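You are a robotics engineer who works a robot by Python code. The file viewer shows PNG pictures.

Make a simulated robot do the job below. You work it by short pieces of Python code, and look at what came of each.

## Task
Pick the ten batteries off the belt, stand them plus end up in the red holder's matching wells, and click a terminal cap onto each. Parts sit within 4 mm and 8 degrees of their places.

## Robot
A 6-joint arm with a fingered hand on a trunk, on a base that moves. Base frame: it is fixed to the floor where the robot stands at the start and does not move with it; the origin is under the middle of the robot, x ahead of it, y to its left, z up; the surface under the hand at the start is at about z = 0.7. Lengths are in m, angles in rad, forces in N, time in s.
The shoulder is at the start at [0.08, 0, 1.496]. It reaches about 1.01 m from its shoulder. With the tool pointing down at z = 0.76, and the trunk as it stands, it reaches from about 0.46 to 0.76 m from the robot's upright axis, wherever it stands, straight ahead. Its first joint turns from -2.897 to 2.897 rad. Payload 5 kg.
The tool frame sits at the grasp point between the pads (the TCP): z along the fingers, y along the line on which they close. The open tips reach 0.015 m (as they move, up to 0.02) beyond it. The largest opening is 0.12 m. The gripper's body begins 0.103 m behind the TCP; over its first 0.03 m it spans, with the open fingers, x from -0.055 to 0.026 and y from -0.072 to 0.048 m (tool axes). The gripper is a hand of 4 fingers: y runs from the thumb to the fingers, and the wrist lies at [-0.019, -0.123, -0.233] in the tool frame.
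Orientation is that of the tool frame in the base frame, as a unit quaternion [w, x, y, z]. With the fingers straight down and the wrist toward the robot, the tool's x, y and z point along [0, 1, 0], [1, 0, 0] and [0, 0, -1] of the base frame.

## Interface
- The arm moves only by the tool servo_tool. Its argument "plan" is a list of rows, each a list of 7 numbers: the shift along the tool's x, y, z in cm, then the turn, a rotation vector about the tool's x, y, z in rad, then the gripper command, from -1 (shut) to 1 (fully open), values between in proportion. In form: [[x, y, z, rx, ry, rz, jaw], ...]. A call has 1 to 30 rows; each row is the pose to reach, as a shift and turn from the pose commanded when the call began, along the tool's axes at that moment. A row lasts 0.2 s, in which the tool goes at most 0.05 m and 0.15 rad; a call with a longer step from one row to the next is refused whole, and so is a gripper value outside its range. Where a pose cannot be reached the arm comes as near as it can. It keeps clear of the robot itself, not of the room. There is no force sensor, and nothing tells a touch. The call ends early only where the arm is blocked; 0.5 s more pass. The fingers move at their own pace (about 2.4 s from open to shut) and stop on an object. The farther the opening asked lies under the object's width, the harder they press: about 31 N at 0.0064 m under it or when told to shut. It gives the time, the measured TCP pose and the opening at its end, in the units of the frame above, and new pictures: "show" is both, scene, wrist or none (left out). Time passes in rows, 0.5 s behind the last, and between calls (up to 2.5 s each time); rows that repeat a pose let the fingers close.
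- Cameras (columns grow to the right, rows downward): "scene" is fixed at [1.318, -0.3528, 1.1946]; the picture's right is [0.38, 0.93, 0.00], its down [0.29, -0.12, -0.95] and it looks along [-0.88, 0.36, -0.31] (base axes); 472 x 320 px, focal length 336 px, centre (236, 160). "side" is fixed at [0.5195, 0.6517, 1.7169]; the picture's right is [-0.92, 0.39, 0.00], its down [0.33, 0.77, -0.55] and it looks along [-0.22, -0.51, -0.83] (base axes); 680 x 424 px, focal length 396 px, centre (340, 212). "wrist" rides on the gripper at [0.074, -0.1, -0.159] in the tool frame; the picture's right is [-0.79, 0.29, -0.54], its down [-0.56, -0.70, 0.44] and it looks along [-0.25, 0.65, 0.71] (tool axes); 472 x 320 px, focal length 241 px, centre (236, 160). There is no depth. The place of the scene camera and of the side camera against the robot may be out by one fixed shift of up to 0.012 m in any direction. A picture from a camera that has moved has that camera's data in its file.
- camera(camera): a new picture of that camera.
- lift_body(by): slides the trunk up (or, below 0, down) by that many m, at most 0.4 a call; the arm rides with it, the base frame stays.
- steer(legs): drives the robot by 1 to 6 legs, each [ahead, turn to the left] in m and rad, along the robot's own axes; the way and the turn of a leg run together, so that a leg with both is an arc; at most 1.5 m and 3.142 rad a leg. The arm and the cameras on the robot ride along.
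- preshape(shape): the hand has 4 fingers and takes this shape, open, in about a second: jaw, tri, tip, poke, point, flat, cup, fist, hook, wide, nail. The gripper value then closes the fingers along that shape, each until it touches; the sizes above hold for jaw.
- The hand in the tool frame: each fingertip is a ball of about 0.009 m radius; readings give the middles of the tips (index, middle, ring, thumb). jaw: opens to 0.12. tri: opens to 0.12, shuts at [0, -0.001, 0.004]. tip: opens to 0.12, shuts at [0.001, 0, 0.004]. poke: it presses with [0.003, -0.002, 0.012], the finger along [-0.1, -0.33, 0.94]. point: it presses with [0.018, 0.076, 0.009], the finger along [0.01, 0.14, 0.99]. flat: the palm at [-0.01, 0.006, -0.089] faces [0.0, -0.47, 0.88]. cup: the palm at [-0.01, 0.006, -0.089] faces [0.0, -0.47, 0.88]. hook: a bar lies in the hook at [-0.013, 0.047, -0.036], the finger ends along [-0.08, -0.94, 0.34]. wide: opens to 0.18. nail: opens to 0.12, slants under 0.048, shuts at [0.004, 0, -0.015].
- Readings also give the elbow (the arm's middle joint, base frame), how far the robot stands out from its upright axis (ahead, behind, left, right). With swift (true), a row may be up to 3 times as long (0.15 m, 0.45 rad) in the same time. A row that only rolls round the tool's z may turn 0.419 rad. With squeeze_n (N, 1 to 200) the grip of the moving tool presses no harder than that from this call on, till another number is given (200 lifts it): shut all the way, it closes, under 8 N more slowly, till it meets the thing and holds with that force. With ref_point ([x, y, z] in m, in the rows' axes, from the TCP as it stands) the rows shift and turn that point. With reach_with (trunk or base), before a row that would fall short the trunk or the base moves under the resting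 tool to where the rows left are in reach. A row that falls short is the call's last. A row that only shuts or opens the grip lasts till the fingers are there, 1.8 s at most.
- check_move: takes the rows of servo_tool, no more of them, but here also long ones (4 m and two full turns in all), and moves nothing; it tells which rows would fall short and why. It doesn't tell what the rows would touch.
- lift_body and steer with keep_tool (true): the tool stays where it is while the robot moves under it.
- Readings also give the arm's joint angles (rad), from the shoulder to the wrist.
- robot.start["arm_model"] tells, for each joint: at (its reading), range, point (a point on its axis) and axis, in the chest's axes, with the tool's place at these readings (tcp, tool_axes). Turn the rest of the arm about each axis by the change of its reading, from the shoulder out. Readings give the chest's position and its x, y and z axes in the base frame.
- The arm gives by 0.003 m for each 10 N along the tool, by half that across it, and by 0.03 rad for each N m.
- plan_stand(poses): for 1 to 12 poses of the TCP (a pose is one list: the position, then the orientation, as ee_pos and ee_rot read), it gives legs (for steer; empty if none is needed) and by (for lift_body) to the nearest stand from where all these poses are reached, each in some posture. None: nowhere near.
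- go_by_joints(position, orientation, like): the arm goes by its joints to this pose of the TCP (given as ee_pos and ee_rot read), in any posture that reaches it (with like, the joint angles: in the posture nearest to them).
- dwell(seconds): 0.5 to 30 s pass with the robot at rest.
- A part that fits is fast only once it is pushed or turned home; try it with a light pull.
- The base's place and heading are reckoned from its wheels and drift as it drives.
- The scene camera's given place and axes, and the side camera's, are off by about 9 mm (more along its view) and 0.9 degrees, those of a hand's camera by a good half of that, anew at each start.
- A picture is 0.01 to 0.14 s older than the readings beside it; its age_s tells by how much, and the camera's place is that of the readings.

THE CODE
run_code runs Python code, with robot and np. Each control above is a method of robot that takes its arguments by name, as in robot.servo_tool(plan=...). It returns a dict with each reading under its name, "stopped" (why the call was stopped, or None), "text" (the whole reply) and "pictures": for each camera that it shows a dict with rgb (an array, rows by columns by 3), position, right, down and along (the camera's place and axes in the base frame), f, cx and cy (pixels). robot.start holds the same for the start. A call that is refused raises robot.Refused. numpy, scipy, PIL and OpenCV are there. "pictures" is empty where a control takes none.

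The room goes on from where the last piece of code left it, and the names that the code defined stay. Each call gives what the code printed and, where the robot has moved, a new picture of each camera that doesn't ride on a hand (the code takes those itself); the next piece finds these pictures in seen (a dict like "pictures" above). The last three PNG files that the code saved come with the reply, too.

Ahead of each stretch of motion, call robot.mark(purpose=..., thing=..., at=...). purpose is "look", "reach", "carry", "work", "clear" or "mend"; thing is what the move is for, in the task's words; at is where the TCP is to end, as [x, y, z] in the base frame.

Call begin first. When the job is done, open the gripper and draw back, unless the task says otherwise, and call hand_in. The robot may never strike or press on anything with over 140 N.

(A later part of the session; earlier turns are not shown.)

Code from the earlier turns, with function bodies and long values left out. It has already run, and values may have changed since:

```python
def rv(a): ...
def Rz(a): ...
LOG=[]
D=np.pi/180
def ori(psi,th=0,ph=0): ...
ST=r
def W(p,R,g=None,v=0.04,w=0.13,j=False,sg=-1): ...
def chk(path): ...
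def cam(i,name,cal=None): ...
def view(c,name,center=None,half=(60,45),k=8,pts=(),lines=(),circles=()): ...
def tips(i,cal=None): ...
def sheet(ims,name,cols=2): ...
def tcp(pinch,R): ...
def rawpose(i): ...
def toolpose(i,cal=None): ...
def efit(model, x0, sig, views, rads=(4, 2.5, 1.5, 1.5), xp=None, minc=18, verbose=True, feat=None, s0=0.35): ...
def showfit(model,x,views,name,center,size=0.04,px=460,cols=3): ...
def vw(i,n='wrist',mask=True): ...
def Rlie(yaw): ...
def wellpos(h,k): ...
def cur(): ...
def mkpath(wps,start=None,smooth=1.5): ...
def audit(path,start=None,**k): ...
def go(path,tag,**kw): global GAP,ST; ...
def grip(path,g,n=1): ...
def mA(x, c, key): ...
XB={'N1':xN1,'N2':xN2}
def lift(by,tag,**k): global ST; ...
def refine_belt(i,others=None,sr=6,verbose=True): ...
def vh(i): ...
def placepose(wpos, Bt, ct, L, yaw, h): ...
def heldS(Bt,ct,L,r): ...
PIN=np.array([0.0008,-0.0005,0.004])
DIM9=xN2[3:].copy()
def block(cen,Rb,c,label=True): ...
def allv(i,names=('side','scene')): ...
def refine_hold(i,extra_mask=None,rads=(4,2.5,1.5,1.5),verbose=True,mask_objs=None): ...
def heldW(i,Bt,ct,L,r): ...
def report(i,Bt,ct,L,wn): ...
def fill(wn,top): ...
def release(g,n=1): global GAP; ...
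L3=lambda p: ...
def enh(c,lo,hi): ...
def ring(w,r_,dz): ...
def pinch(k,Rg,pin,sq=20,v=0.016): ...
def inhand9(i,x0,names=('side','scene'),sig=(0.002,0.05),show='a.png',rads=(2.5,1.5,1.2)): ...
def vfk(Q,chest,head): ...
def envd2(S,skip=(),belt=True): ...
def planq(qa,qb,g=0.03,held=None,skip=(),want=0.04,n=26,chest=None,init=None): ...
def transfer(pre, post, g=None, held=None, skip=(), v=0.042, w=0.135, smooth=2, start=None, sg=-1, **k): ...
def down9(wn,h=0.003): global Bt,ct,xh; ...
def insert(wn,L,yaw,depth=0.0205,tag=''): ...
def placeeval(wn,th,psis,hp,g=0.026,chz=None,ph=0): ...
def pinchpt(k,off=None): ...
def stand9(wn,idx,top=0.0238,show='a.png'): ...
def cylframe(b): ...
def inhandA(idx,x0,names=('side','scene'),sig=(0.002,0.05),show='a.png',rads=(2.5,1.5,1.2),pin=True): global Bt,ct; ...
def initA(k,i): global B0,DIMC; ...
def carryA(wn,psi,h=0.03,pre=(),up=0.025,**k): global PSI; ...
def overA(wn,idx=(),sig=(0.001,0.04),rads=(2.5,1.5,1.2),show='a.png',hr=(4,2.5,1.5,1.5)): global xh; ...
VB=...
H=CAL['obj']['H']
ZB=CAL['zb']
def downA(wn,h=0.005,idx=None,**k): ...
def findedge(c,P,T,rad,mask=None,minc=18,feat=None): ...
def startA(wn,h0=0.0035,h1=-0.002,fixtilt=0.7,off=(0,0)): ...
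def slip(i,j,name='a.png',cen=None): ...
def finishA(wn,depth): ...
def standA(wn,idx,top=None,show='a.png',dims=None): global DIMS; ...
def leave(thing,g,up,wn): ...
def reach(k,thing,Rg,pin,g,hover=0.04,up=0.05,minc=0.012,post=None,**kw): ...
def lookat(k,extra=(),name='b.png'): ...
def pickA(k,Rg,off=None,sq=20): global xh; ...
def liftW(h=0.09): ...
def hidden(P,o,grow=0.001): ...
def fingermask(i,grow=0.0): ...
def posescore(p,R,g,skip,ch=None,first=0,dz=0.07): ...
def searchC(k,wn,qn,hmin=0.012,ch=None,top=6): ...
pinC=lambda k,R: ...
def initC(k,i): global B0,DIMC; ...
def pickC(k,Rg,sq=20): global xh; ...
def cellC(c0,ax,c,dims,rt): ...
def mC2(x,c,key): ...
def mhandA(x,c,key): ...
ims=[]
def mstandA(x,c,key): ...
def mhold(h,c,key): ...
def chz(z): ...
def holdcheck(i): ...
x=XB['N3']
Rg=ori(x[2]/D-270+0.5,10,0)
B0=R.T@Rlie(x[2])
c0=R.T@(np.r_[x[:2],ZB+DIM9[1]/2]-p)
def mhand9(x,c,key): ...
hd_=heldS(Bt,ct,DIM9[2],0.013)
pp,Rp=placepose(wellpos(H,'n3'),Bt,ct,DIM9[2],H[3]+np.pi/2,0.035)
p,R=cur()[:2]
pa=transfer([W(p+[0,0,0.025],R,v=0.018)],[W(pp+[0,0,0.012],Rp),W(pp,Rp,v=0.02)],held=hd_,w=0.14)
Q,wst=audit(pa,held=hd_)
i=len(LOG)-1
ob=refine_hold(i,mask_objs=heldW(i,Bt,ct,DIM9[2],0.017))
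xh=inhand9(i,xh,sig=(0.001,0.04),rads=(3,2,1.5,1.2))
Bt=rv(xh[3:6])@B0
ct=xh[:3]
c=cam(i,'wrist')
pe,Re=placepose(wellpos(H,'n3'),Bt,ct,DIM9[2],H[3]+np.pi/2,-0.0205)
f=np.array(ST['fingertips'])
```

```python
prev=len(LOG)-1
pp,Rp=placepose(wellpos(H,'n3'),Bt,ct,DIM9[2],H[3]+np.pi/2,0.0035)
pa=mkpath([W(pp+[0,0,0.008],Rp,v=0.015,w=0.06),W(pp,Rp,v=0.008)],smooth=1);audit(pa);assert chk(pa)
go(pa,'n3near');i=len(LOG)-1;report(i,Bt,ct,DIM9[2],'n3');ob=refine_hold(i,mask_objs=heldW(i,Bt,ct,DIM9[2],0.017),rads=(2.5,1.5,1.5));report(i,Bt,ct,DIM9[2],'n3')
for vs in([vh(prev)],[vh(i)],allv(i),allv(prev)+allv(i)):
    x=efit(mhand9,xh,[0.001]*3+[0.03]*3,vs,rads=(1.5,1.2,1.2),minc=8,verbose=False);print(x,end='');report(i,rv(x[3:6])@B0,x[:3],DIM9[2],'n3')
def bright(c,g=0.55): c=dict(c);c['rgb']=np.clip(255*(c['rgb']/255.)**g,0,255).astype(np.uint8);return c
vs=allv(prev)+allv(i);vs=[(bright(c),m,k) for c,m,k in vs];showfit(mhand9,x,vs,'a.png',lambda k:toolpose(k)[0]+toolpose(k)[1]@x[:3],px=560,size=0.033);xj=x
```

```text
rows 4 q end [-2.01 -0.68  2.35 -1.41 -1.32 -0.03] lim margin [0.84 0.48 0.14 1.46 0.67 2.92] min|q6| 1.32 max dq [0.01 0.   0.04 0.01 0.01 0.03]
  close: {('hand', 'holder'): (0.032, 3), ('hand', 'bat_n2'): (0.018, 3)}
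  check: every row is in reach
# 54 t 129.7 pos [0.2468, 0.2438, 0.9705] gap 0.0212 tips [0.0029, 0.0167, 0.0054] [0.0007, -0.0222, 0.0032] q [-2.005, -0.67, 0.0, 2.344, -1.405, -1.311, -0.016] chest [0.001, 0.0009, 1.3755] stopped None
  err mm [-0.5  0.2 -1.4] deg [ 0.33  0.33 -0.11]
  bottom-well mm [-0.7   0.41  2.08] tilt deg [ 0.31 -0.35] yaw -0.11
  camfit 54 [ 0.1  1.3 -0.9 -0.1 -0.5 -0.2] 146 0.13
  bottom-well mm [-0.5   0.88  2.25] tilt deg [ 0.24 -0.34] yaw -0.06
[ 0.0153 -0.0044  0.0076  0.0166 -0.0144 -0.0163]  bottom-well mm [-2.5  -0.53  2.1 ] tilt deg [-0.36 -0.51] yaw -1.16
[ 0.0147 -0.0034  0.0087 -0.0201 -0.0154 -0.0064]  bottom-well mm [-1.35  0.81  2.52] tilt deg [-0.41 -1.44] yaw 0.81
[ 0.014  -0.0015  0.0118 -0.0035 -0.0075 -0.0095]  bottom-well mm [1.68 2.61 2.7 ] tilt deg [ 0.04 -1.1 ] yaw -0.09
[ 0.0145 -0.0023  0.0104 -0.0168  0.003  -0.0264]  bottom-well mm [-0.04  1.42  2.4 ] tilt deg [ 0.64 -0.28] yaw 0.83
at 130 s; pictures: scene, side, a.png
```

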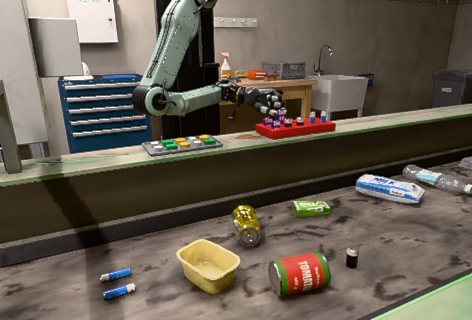

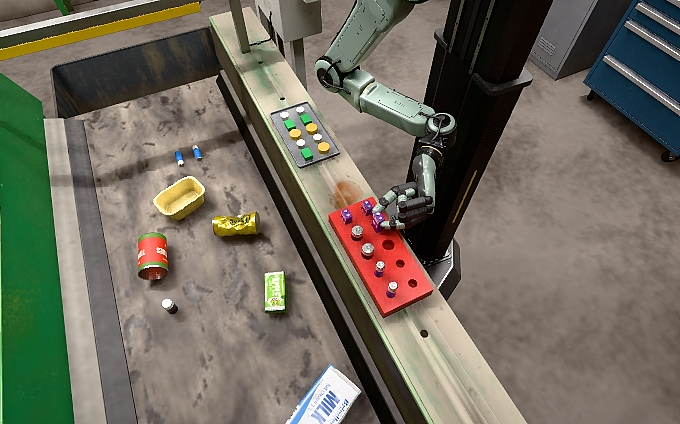

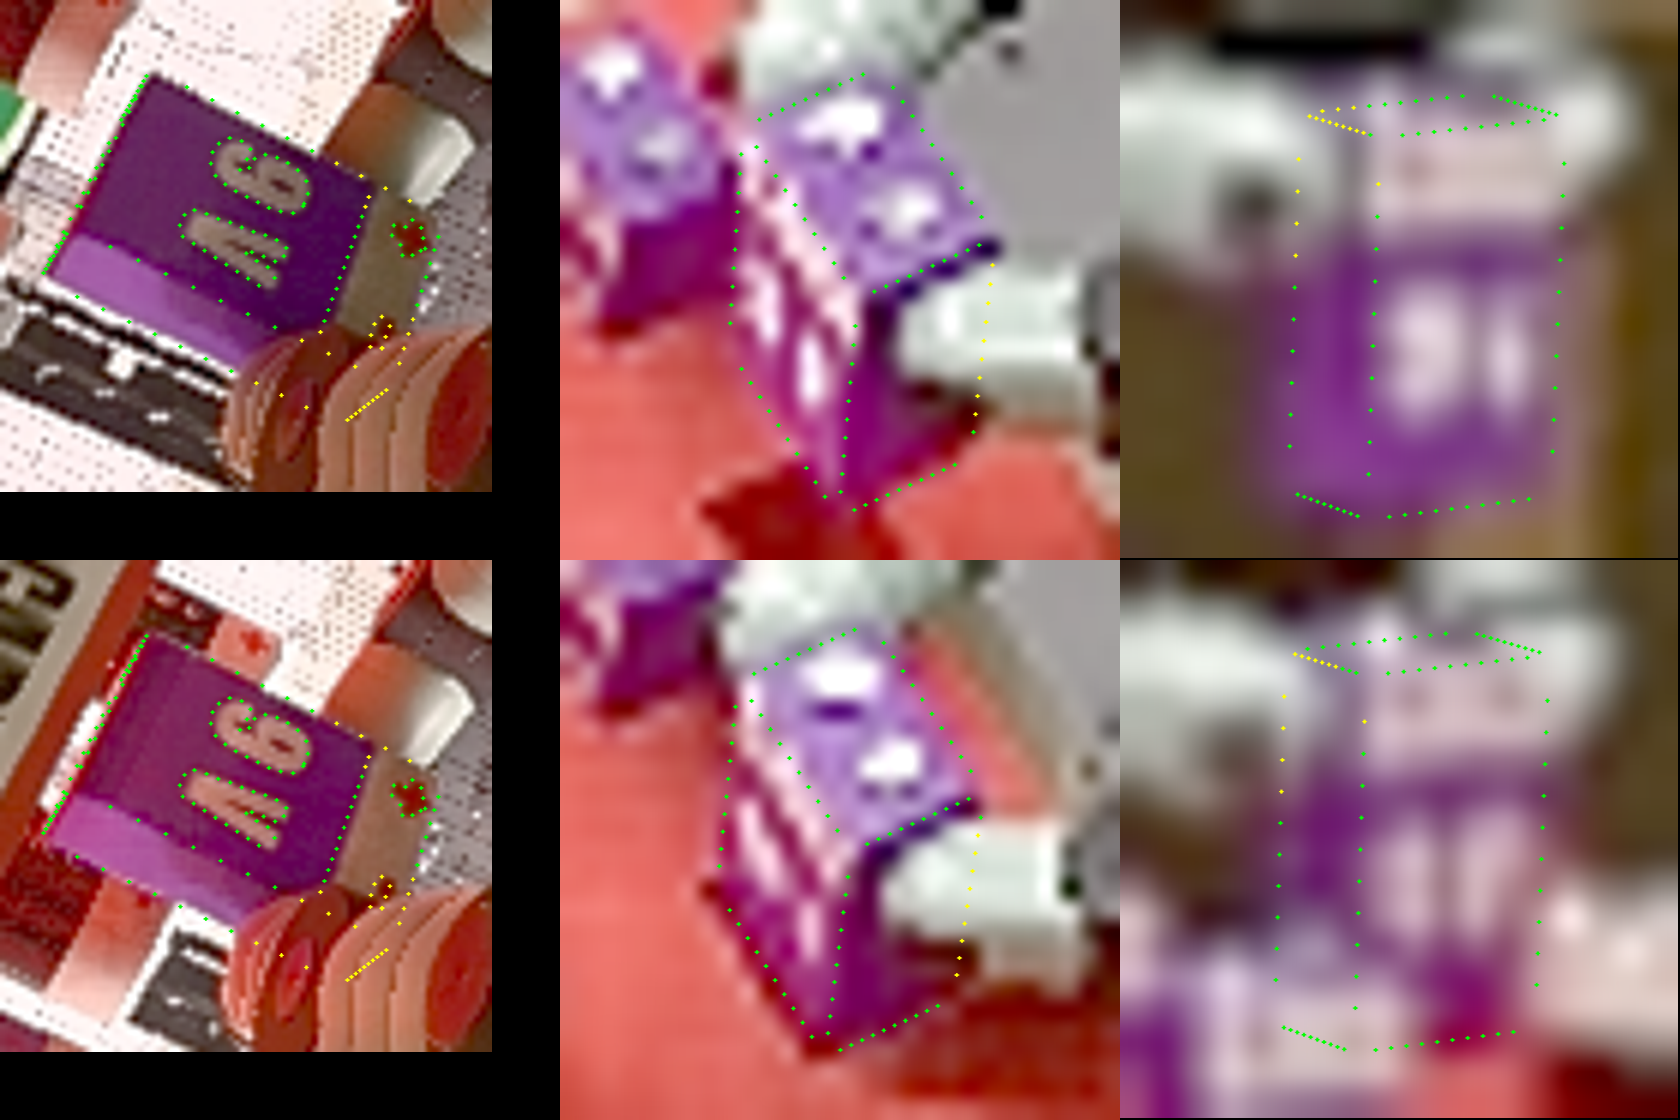

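```python
xh=xh*0.75+xj*0.25;Bt=rv(xh[3:6])@B0;ct=xh[:3];DIMC=np.array([0.013,DIM9[2],0.03]);PSI=H[3]+np.pi/2;report(len(LOG)-1,Bt,ct,DIM9[2],'n3')
i=startA('n3',h0=0.0025,h1=-0.004,fixtilt=0.5,off=(0,0.0001));ob=refine_hold(i,mask_objs=heldW(i,Bt,ct,DIM9[2],0.017),rads=(2.5,1.5,1.5));report(i,Bt,ct,DIM9[2],'n3')
vs=[(bright(c),m,k) for c,m,k in allv(i-1)[:2]+allv(i)[:2]];showfit(mhand9,xh,vs,'a.png',lambda k:toolpose(k)[0]+toolpose(k)[1]@xh[:3],px=520,size=0.033,cols=2);
```

```text
bottom-well mm [-0.38  1.02  2.29] tilt deg [ 0.34 -0.33] yaw 0.16
# 55 t 130.7 pos [0.2485, 0.2442, 0.9644] gap 0.0211 tips [0.0029, 0.0167, 0.0054] [0.0022, -0.0217, 0.0033] q [-2.004, -0.668, 0.0, 2.328, -1.405, -1.311, -0.016] chest [0.0009, 0.0008, 1.3755] stopped None
  err mm [-0.3  0.6  0.4] deg [-0.54 -0.09 -0.09]
  bottom-well mm [-0.22  0.36 -3.57] tilt deg [0.11 0.38] yaw 0.07
  camfit 55 [-0.1  1.2 -1.1 -0.1  0.1 -0.5] 143 0.16
  bottom-well mm [-0.07  0.28 -3.08] tilt deg [0.04 0.38] yaw 0.14
at 131 s; pictures: scene, side, a.png
```

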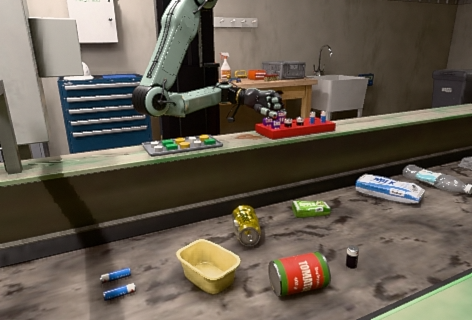

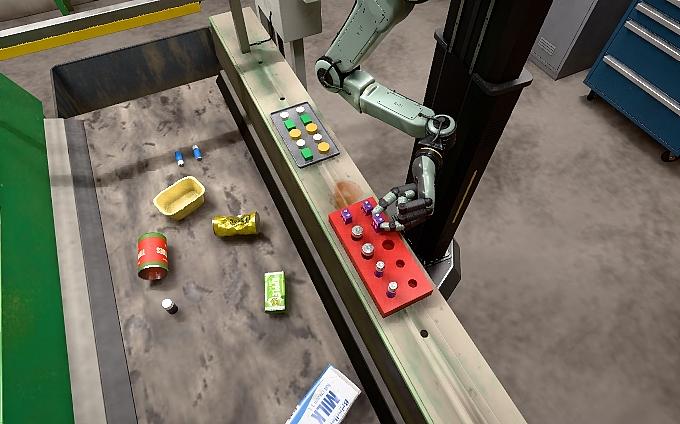

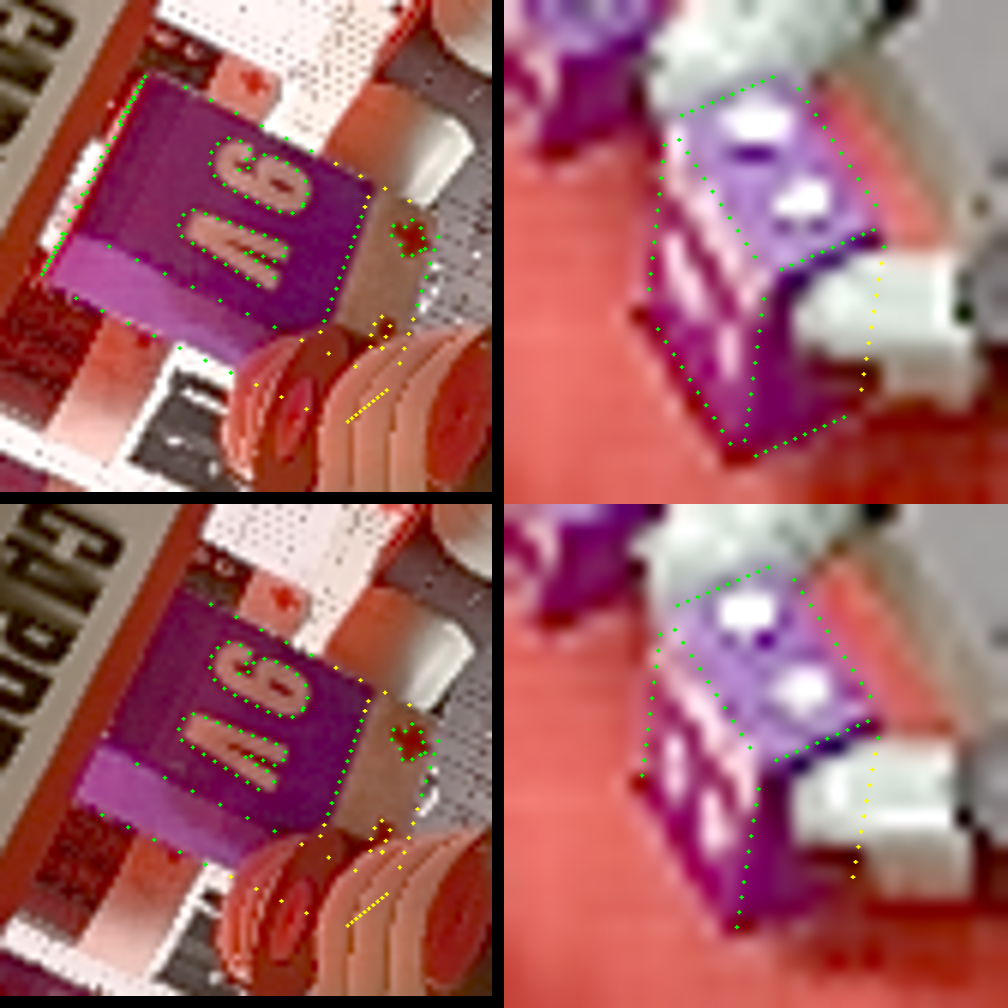

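```python
i=finishA('n3',0.0208);fill('n3',0.027)
i=leave('9 V battery',0.032,0.045,'n3');stand9('n3',[i],show=None)
for k in('A1','A2'): XB[k]=efit(mA,XB[k],[0.002,0.002,0.05]+[1e-6]*3,[vw(0,'side'),vw(0,'scene'),vw(43)],rads=(2,1.5,1.5),verbose=False);print(k,XB[k])
Rg=ori(XB['A2'][2]/D+90+1,7,-1);pg=tcp(pinchpt('A2',0.012),Rg)
for dz in(0.04,0): print(posescore(pg+[0,0,dz],Rg,0.034,('A2',)))
pb=transfer([],[W(pg+[0,0,0.07],Rg),W(pg+[0,0,0.035],Rg,v=0.03)],g=0.034,skip=('A2',),v=0.046,w=0.14);Q,wst=audit(pb,skip=('A2',));ok=chk(pb);print(np.c_[Q[1:].round(2),np.array([a[0] for a in pb]).round(3)][::2])
```

```text
# 56 t 131.7 pos [0.2495, 0.2454, 0.947] gap 0.0211 tips [0.0029, 0.0167, 0.0054] [0.0022, -0.0217, 0.0033] q [-2.004, -0.665, 0.0, 2.271, -1.428, -1.302, 0.044] chest [0.0002, 0.0006, 1.3758] stopped None
  err mm [ 0.8  1.2 -0.4] deg [ 0.12 -0.1  -0.11]
  bottom-well mm [  0.93   1.21 -21.22] tilt deg [-0.1 -0. ] yaw 0.02
rows 4 q end [-2.   -0.67  2.4  -1.39 -1.32 -0.09] lim margin [0.86 0.48 0.16 1.44 0.69 2.91] min|q6| 1.3 max dq [0.   0.   0.07 0.02 0.01 0.07]
  close: {('hand', 'holder'): (0.007, 0), ('hand', 'bat_n2'): (0.008, 0)}
  check: every row is in reach
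# 57 t 133.7 pos [0.249, 0.2447, 0.9908] gap 0.0322 tips [0.0009, 0.0253, 0.0048] [0.0003, -0.0259, 0.0031] q [-2.0, -0.67, 0.0, 2.403, -1.389, -1.316, -0.086] chest [0.0002, 0.001, 1.3758] stopped None
  err mm [-0.4 -0.3 -1.5] deg [0.01 0.18 0.13]
  camfit 57 [-0.7  0.2  0.1 -0.2  0.5 -1.3] 171 0.11
n3 top-well mm [ 0.9  1.7 23.8] tilt [ 0.2 -2.2] yaw 0.0
A1 [ 0.6805 -0.3708  1.6291  0.0088  0.0612  0.0459]
A2 [ 0.6209 -0.3741 -1.5132  0.0088  0.0612  0.0459]
{'q': array([ 0.816 ,  0.6703,  0.7271,  0.6456, -1.1136, -1.0598]), 'hand': np.float64(0.03601260641717018), 'at': 'A1', 'lim': np.float64(0.6921451787013879), 'trunk': np.float64(0.8950009775213345), 'arm': np.float64(0.058718536911469735), 'ok': np.True_}
{'q': array([ 0.816 ,  0.7848,  0.3758,  0.7385, -0.9307, -1.2367]), 'hand': np.float64(0.013247015545228846), 'at': 'A1', 'lim': np.float64(0.3408778914789688), 'trunk': np.float64(0.9104665104537376), 'arm': np.float64(0.04112576581389302), 'ok': np.False_}
rows 26 q end [ 0.82  0.68  0.7   0.65 -1.1  -1.07] lim margin [0.88 0.49 0.12 1.47 0.15 1.93] min|q6| 1.1 max dq [0.2  0.09 0.26 0.16 0.12 0.07]
  close: {('hand', 'A1'): (0.032, 25), ('hand', 'bat_n2'): (0.029, 0), ('hand', 'bat_n3'): (0.029, 0), ('arm', 'ledge'): (0.034, 17), ('arm', 'tray'): (0.031, 19)}
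  check: every row is in reach
[[-1.99  -0.66   2.41  -1.39  -1.34  -0.08   0.254  0.241  0.995]
 [-1.84  -0.6    2.44  -1.38  -1.42  -0.1    0.286  0.218  1.006]
 [-1.63  -0.5    2.45  -1.32  -1.5   -0.16   0.321  0.189  1.009]
 [-1.38  -0.38   2.44  -1.22  -1.58  -0.25   0.356  0.159  1.001]
 [-1.08  -0.25   2.42  -1.05  -1.65  -0.37   0.397  0.123  0.989]
 [-0.71  -0.12   2.41  -0.82  -1.72  -0.51   0.442  0.068  0.981]
 [-0.3   -0.01   2.41  -0.53  -1.8   -0.63   0.476 -0.011  0.979]
 [ 0.09   0.06   2.4   -0.22  -1.85  -0.68   0.487 -0.1    0.978]
 [ 0.44   0.14   2.27   0.08  -1.83  -0.71   0.496 -0.186  0.962]
 [ 0.65   0.24   1.99   0.3   -1.72  -0.74   0.524 -0.262  0.925]
 [ 0.76   0.38   1.61   0.45  -1.55  -0.81   0.565 -0.323  0.876]
 [ 0.81   0.54   1.13   0.56  -1.32  -0.92   0.607 -0.372  0.814]
 [ 0.82   0.67   0.74   0.64  -1.12  -1.05   0.622 -0.387  0.76 ]]
at 134 s; pictures: scene, side
```

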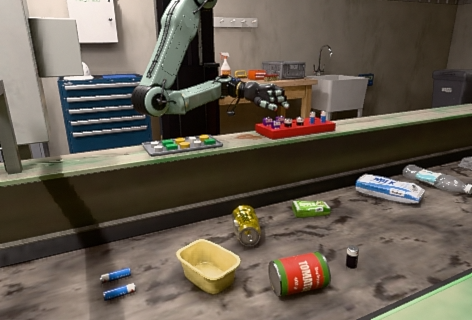

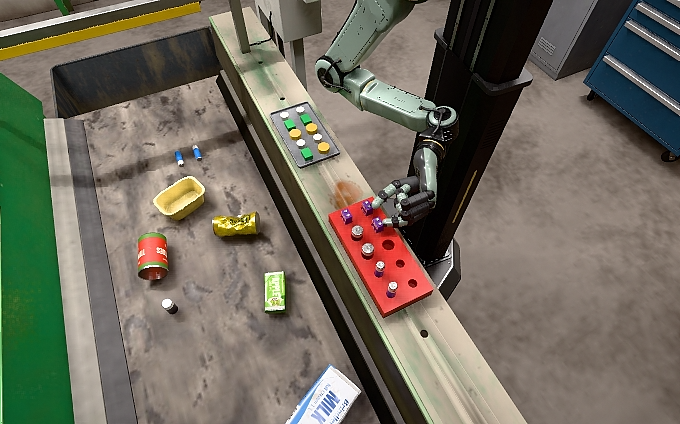

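```python
Rg=ori(XB['A2'][2]/D+90+1,4.5,-1);pg=tcp(pinchpt('A2',0.012),Rg);print(posescore(pg,Rg,0.034,('A2',)))
pb=reach('A2','blue cell',Rg,pinchpt('A2',0.012),0.034,hover=0.035,up=0.035,v=0.04,w=0.125)
if pb is None: lookat('A2')
```

```text
{'q': array([ 0.8054,  0.7065,  0.5391,  0.6813, -0.9562, -1.1763]), 'hand': np.float64(0.013271128024544238), 'at': 'A1', 'lim': np.float64(0.5041764586920088), 'trunk': np.float64(0.8794468918161685), 'arm': np.float64(0.0364162607636517), 'ok': np.True_}
rows 29 q end [ 0.81  0.64  0.78  0.62 -1.09 -1.06] lim margin [0.89 0.49 0.1  1.48 0.12 1.95] min|q6| 1.09 max dq [0.13 0.07 0.12 0.12 0.11 0.08]
  close: {('hand', 'A1'): (0.032, 28), ('hand', 'bat_n2'): (0.03, 0), ('hand', 'bat_n3'): (0.029, 0), ('arm', 'ledge'): (0.028, 14), ('arm', 'tray'): (0.034, 17)}
  check: every row is in reach
# 58 t 140.0 pos [0.6223, -0.3872, 0.7499] gap 0.0338 tips [0.0007, 0.0257, 0.0046] [-0.0001, -0.0267, 0.0033] q [0.805, 0.639, 0.0, 0.771, 0.621, -1.086, -1.058] chest [0.0002, 0.0009, 1.3758] stopped None
  err mm [-0.3 -0.3 -1.4] deg [ 0.1   0.02 -0.13]
  belt refine 58 125 [ 0.02 -0.53  0.68  0.33  0.36  0.46]
fit [ 0.6206 -0.3749 -1.5117  0.0088  0.0612  0.0459] 
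 +- [0.0001 0.0001 0.0058 0.     0.     0.    ] 
 n,med [(39, 0.19), (56, 0.36), (46, 0.35)]
[ 0.6209 -0.3741 -1.5132  0.0088  0.0612  0.0459]
at 140 s; pictures: scene, side, b.png
```

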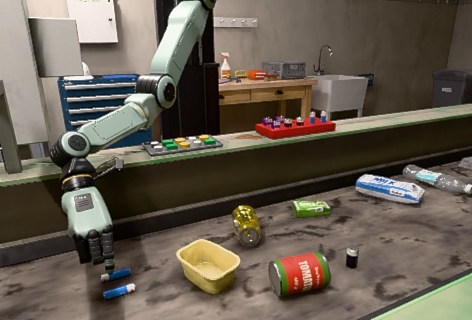

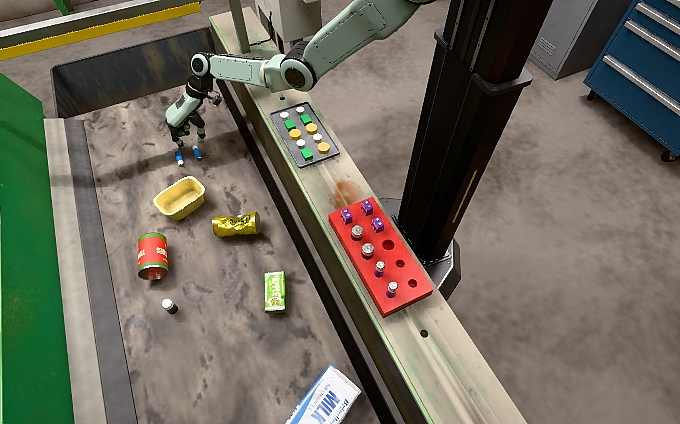

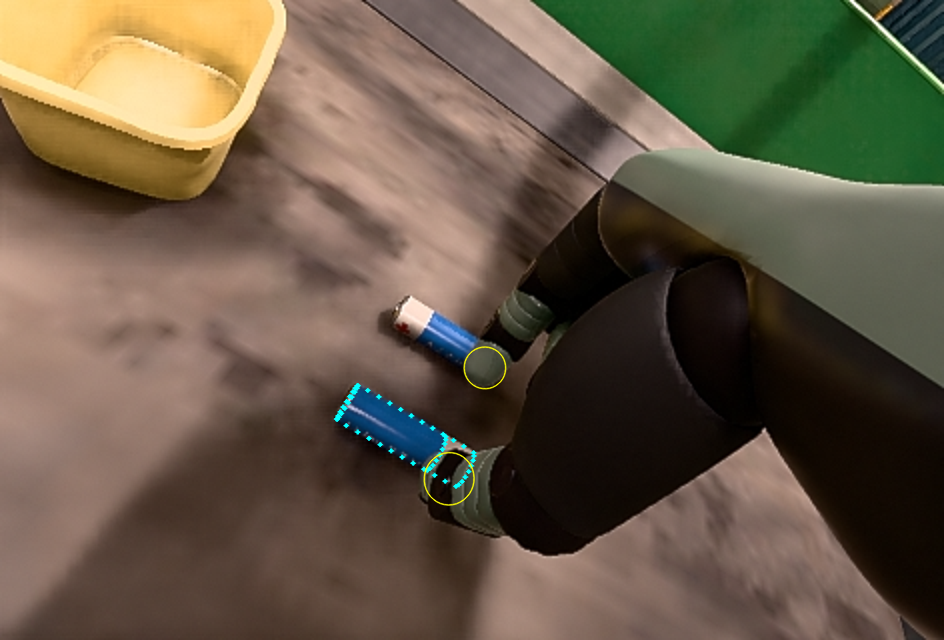

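```python
import inspect
Rg=ori(XB['A2'][2]/D+90+1,4.5,-1); i=pickA('A2',Rg,0.012)
xh=inhandA([i],initA('A2',i),names=(),sig=(0.001,0.015))
pa,ok,wst=carryA('a3',84,h=0.035,pre=liftW(0.06),v=0.04,w=0.125);print(len(pa),ok,wst)
```

```text
rows 4 q end [ 0.81  0.71  0.53  0.68 -0.96 -1.18] lim margin [2.06 1.45 0.5  2.18 0.94 1.82] min|q6| 0.96 max dq [0.   0.03 0.09 0.02 0.05 0.05]
  close: {('hand', 'A1'): (0.014, 3)}
  check: every row is in reach
# 59 t 142.8 pos [0.6228, -0.3885, 0.7224] gap 0.0109 tips [0.0071, 0.0069, 0.0043] [-0.0067, -0.0109, -0.0004] q [0.805, 0.703, 0.0, 0.553, 0.679, -0.962, -1.168] chest [-0.0009, -0.0004, 1.3761] stopped None
  err mm [ 1.1 -0.4  4. ] deg [-0.02 -0.17 -0.2 ]
  belt refine 59 102 [ 0.11  0.78  0.54 -0.39  0.66 -1.05]
tips z [np.float64(16.4), np.float64(19.6)]
  wrist only [ 0.0146 -0.001   0.0111 -0.0627  0.0352]
fit [ 0.0144  0.0003  0.0129 -0.0623  0.0455] 
 +- [0.0002 0.0003 0.0005 0.0144 0.0103] 
 n,med [(25, 0.36), (53, 0.8)]
  pinch in cell frame mm [-2.8  8.8 15.6] axis [-0.9896  0.0311 -0.1402]
  wrist only [ 0.0139 -0.001   0.0117 -0.0067  0.0026]
fit [ 0.0142 -0.001   0.0117  0.0032  0.0041] 
 +- [0.0002 0.0004 0.0007 0.0113 0.0099] 
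 n,med [(19, 0.3)]
  pinch in cell frame mm [-0.8  8.7 14.7] axis [-0.9971 -0.0103 -0.0752]
rows 31 q end [-1.85 -0.14  2.06 -1.41 -1.35 -0.34] lim margin [1.02 1.01 0.16 1.45 0.1  1.86] min|q6| 0.96 max dq [0.13 0.04 0.16 0.11 0.11 0.09]
  close: {('hand', 'holder'): (0.033, 30), ('hand', 'A1'): (0.023, 0), ('arm', 'ledge'): (0.031, 16), ('arm', 'tray'): (0.034, 11), ('arm', 'bat_n2'): (0.032, 17)}
  check: every row is in reach
31 True {('hand', 'ledge'): (0.055, 0), ('hand', 'skirt'): (0.122, 0), ('hand', 'far'): (0.284, 8), ('hand', 'post'): (0.207, 1), ('hand', 'holder'): (0.033, 30), ('hand', 'tray'): (0.133, 0), ('hand', 'tub'): (0.05, 5), ('hand', 'can'): (0.113, 9), ('hand', 'tom'): (0.174, 9), ('hand', 'apple'): (0.213, 15), ('hand', 'milk'): (0.274, 30), ('hand', 'A1'): (0.023, 0), ('hand', 'C3'): (0.28, 12), ('hand', 'bat_n1'): (0.099, 21), ('hand', 'bat_n2'): (0.123, 19), ('hand', 'bat_a2'): (0.036, 26), ('hand', 'bat_a4'): (0.035, 30), ('hand', 'bat_c3'): (0.063, 25), ('hand', 'bat_c1'): (0.078, 23), ('hand', 'bat_n3'): (0.109, 20), ('arm', 'ledge'): (0.031, 16), ('arm', 'skirt'): (0.161, 0), ('arm', 'far'): (0.401, 7), ('arm', 'post'): (0.211, 1), ('arm', 'holder'): (0.036, 18), ('arm', 'tray'): (0.034, 11), ('arm', 'tub'): (0.266, 0), ('arm', 'can'): (0.247, 9), ('arm', 'tom'): (0.372, 8), ('arm', 'apple'): (0.293, 13), ('arm', 'milk'): (0.418, 17), ('arm', 'A1'): (0.252, 0), ('arm', 'C3'): (0.45, 11), ('arm', 'bat_n1'): (0.058, 16), ('arm', 'bat_n2'): (0.032, 17), ('arm', 'bat_a2'): (0.167, 18), ('arm', 'bat_a4'): (0.205, 19), ('arm', 'bat_c3'): (0.135, 17), ('arm', 'bat_c1'): (0.094, 17), ('arm', 'bat_n3'): (0.073, 18)}
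at 143 s; pictures: scene, side, c.png, a.png
```

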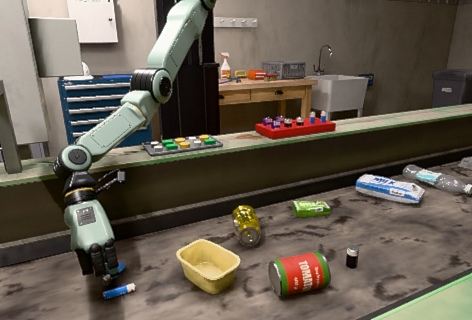

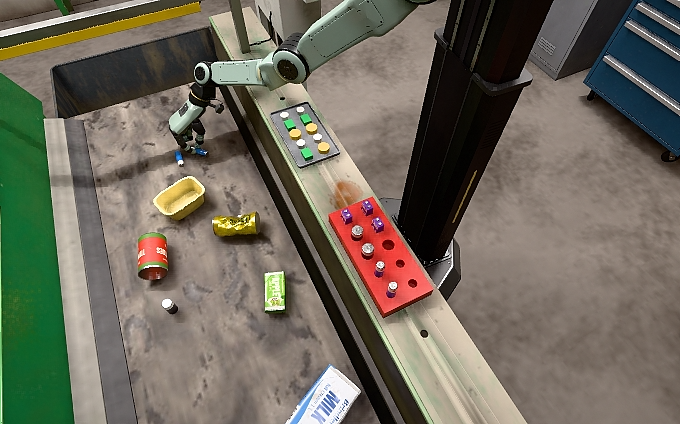

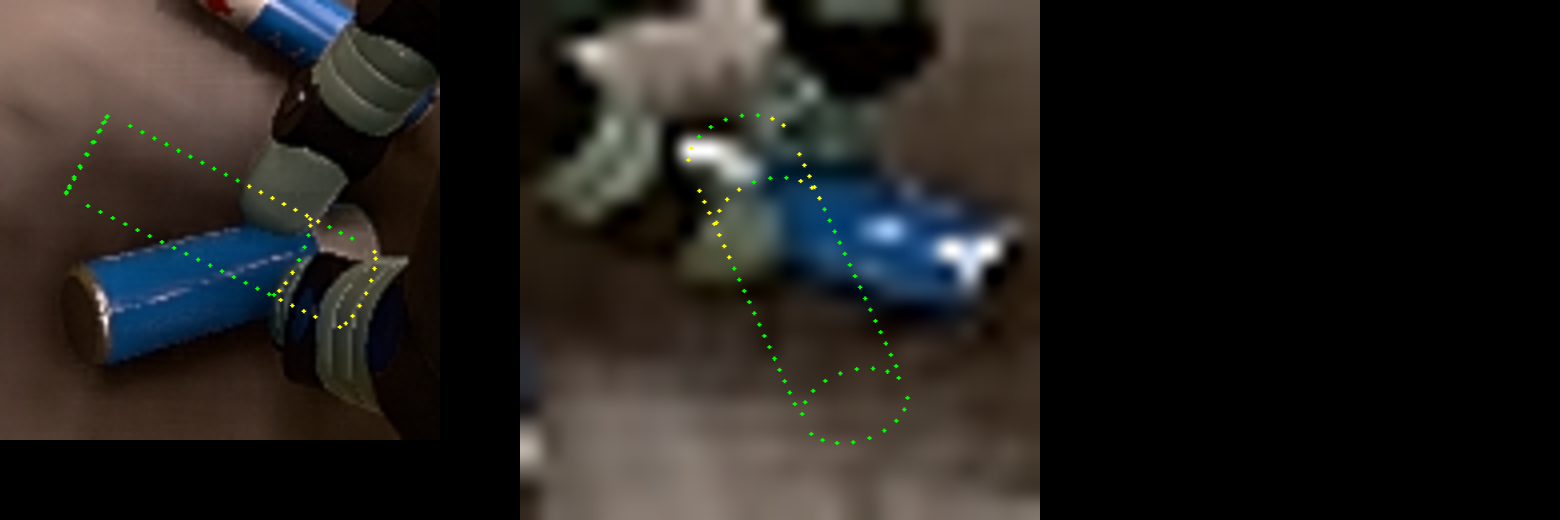

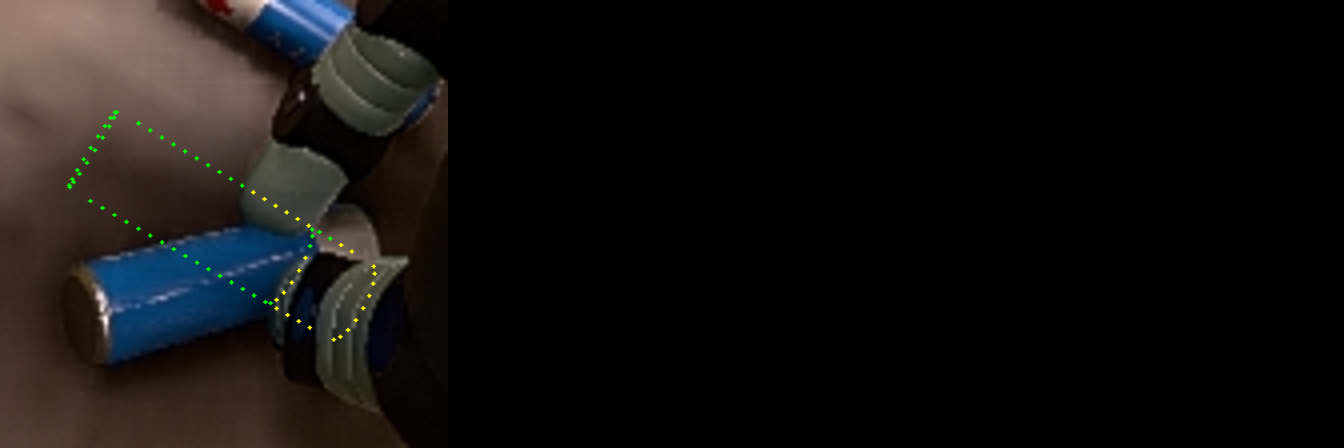

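```python
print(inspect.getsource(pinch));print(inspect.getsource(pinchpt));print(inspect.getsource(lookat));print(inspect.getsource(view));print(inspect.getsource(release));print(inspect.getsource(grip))
print(XB['A2'],XB['A1'],PIN)
for i in (57,58,59):
    r=LOG[i]['r'];print(i,LOG[i].get('tag'),r['t'] if 't' in r else None,np.array(r['fingertips']).round(4).tolist())
print(LOG[59]['r']['text'])
ims=[view(LOG[i]['wrist'],None,None,k=2) for i in (58,59)];sheet(ims,'a.png',2)
print([ (t*1000).round(1) for t in tips(59)], [ (t*1000).round(1) for t in tips(58)])
```

```text
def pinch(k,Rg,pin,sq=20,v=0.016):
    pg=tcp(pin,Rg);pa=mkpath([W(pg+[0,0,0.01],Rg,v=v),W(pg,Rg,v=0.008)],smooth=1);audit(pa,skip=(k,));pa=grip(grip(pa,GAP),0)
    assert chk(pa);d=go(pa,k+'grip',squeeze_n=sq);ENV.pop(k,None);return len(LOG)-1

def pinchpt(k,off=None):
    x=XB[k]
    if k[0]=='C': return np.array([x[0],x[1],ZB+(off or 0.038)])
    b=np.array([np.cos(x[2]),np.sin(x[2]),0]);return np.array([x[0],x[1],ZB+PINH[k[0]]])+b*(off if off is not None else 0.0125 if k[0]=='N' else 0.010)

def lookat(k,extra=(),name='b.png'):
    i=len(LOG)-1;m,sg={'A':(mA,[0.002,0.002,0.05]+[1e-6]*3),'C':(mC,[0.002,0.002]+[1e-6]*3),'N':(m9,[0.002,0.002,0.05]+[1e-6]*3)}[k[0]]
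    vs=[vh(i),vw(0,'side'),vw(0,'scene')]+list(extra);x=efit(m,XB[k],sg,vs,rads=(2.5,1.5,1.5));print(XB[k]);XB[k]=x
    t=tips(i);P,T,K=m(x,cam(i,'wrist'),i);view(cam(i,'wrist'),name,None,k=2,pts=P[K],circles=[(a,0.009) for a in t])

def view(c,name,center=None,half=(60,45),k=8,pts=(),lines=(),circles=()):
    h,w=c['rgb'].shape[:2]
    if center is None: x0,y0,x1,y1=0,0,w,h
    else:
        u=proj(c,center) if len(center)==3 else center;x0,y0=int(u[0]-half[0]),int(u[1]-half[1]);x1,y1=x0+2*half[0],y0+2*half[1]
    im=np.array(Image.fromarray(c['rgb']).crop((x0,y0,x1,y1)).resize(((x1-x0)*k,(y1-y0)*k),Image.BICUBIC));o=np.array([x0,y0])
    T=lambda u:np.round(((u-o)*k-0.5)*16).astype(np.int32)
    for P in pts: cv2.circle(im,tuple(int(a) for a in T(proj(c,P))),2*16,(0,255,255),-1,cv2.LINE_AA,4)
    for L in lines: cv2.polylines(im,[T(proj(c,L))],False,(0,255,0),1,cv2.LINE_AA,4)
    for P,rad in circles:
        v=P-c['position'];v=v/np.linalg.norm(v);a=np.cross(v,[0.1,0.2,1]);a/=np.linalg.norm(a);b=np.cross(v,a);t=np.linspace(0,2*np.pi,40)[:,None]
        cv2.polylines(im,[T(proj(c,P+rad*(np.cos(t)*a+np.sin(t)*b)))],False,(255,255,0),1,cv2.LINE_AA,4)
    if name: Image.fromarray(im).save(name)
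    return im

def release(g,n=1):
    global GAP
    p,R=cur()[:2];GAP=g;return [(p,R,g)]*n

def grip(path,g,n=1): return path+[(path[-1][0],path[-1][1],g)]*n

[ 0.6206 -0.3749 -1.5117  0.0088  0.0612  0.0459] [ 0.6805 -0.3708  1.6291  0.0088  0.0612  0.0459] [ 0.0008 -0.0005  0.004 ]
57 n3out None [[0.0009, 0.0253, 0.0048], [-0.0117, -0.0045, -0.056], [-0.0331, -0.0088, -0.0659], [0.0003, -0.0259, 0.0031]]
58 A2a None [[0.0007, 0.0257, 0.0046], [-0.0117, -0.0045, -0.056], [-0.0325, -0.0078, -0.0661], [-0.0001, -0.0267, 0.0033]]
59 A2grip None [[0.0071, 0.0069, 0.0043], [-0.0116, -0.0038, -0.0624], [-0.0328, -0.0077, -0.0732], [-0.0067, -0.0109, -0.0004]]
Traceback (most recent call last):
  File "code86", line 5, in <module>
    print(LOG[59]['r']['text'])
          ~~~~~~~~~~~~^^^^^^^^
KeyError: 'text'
at 143 s; pictures: none, as the robot has not moved
```

```python
print(ST['text'])
ims=[view(LOG[i]['wrist'],None,None,k=2) for i in (58,59)];sheet(ims,'a.png',2)
print([ (t*1000).round(1) for t in tips(59)], [ (t*1000).round(1) for t in tips(58)])
print(toolpose(59)[0],rawpose(59)[0],LOG[59]['tgt'][0])
ims=[view(cam(i,n),None,np.array([0.635,-0.38,0.72]),(30,24),12) for i in (58,59) for n in ('side','scene')];sheet(ims,'b.png',2)
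for i in range(len(LOG)):
    if 'grip' in LOG[i].get('tag',''):
        f=np.array(LOG[i]['r']['fingertips']);print(i,LOG[i]['tag'],(f[0]*1000).round(1),(f[3]*1000).round(1),((rawpose(i)[0]-LOG[i]['tgt'][0])*1000).round(1),[round((t[2]-ZB)*1000,1) for t in tips(i)])
```

```text
time_s: 142.8
ee_pos: [0.6228, -0.3885, 0.7224]
ee_rot: [-0.021, 0.68, 0.732, 0.034]
finger_gap: 0.0109
shape: tip
fingertips: [[0.0071, 0.0069, 0.0043], [-0.0116, -0.0038, -0.0624], [-0.0328, -0.0077, -0.0732], [-0.0067, -0.0109, -0.0004]]
joint angles: [0.805, 0.703, 0.0, 0.553, 0.679, -0.962, -1.168]
elbow: [0.2843, -0.2119, 1.0904]
joints allow a turn about the tool's z of: [1.92, 0.0]
trunk travel left (down, up): [-0.655, 0.185]
robot x, y, heading: [0.0014, 0.0027, -0.001]
stands out: [0.674, 0.296, 0.338, 0.494]
chest position: [-0.0009, -0.0004, 1.3761]
chest axes: [[1.0, 0.0, 0.0004], [0.0, 1.0, -0.0002], [-0.0004, 0.0002, 1.0]]
[array([ 629. , -379.8,  716.8]), array([ 612.2, -395.2,  720. ])] [array([ 647.8, -384.2,  747.4]), array([ 595.6, -388.9,  747.7])]
[ 0.6226 -0.3877  0.7204] [ 0.6229 -0.3884  0.7214] [ 0.6219 -0.388   0.7174]
5 N1grip [ 1.7 19.9  4.9] [ -0.6 -20.6   3.1] [-0.6 -0.5 -0.3] [np.float64(13.4), np.float64(12.8)]
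6 N1grip2 [ 1.7 18.3  5.1] [  0.2 -21.1   3.8] [-0.1  0.9  0.3] [np.float64(13.1), np.float64(13.0)]
14 N2grip [ 2.3 15.7  4.4] [  1.9 -23.8   4.3] [-1.1  0.6  2. ] [np.float64(13.2), np.float64(12.3)]
22 A3grip [ 1.7 13.5  5. ] [  0.3 -16.5   2.8] [-0.6  1.4 -2.6] [np.float64(12.2), np.float64(13.0)]
30 A4grip [ 2.2 13.   4.8] [ -1.1 -16.4   3.2] [-0.6  1.9  0.9] [np.float64(13.4), np.float64(13.9)]
37 C2grip [ 2.1 17.1  4.9] [  0.7 -21.4   3.4] [-0.4 -0.4  0.3] [np.float64(39.8), np.float64(39.6)]
44 C1grip [ 2.2 15.6  4.9] [ -0.5 -22.3   3.2] [-0.9  0.5  0.4] [np.float64(38.4), np.float64(41.1)]
52 N3grip [ 1.9 16.8  3.9] [  0.2 -23.1   3.4] [ 0.4 -0.4 -0.3] [np.float64(13.5), np.float64(13.6)]
59 A2grip [7.1 6.9 4.3] [ -6.7 -10.9  -0.4] [ 1.1 -0.4  4. ] [np.float64(16.4), np.float64(19.6)]
at 143 s; pictures: a.png, b.png
```

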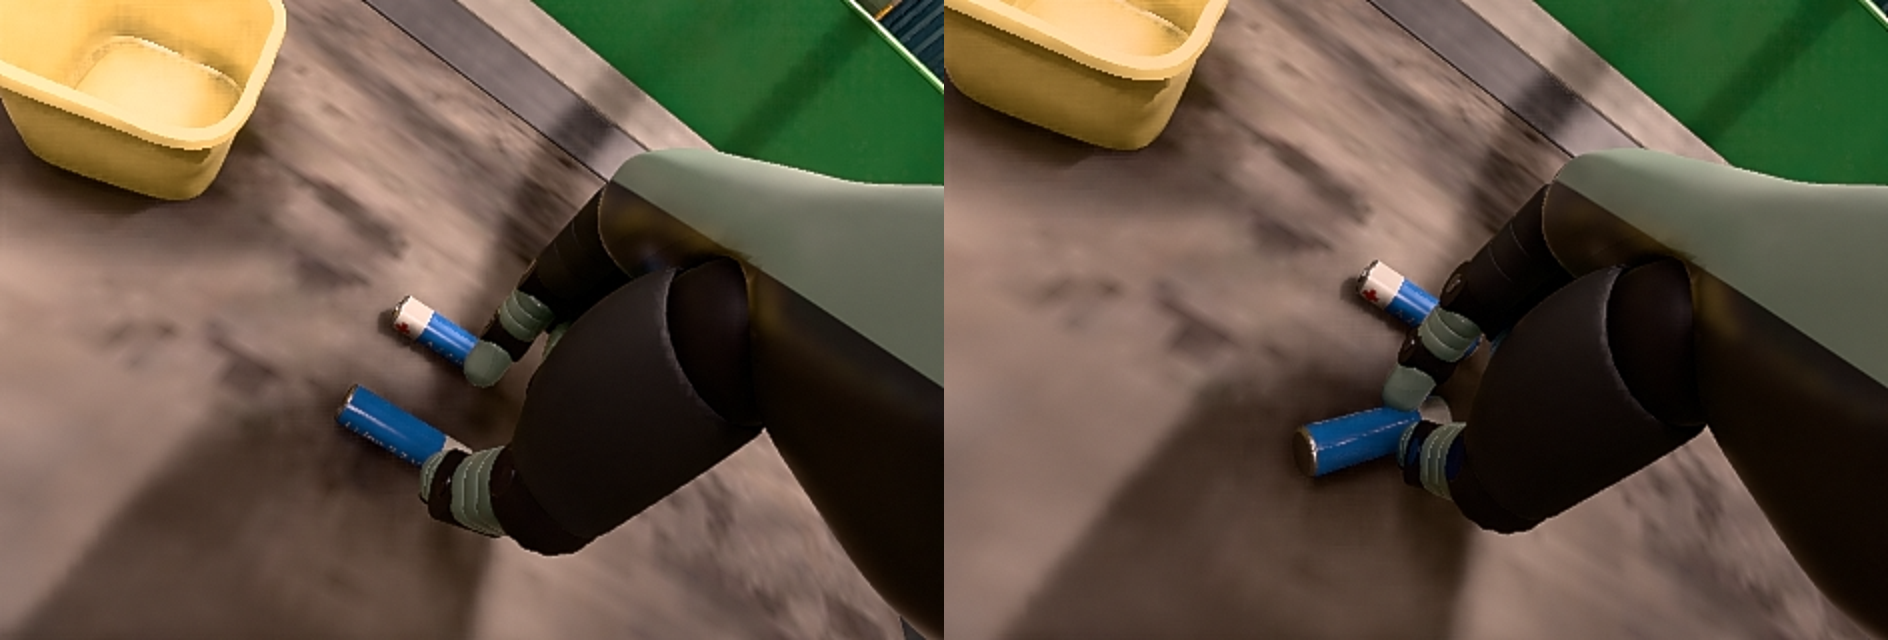

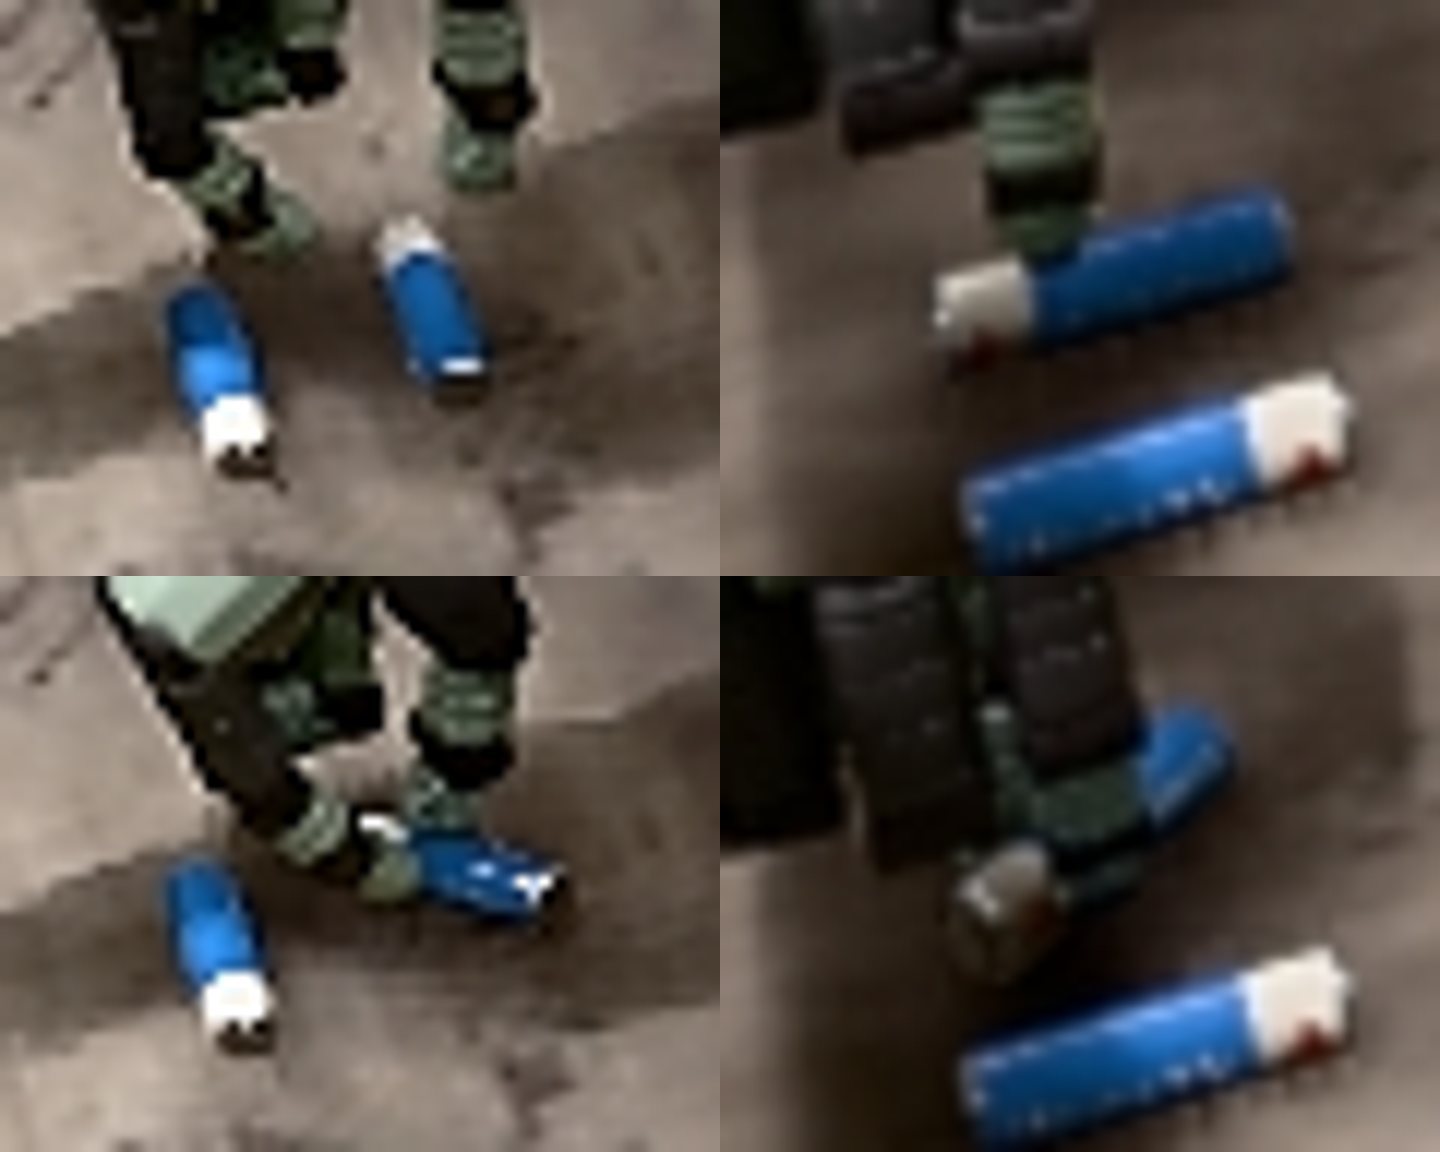

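```python
x0=XB['A2'].copy();x0[2]+=0.78;x0[0]=0.612;x0[1]=-0.377
vs=[vh(59),vw(59,'side'),vw(59,'scene')]
x=efit(mA,x0,[0.005,0.005,0.15]+[1e-6]*3,vs,rads=(8,5,3,2,1.5),minc=10)
showfit(mA,x,vs,'a.png',np.array([x[0],x[1],ZB+0.009]),px=520,size=0.05);print(x,x[2]/D)
```

```text
fit [ 0.612  -0.3777 -0.7244  0.0088  0.0612  0.0459] 
 +- [0.0001 0.0001 0.0065 0.     0.     0.    ] 
 n,med [(37, 0.36), (29, 1.07), (19, 0.47)]
[ 0.612  -0.3777 -0.7244  0.0088  0.0612  0.0459] -41.50439636043146
at 143 s; pictures: a.png
```

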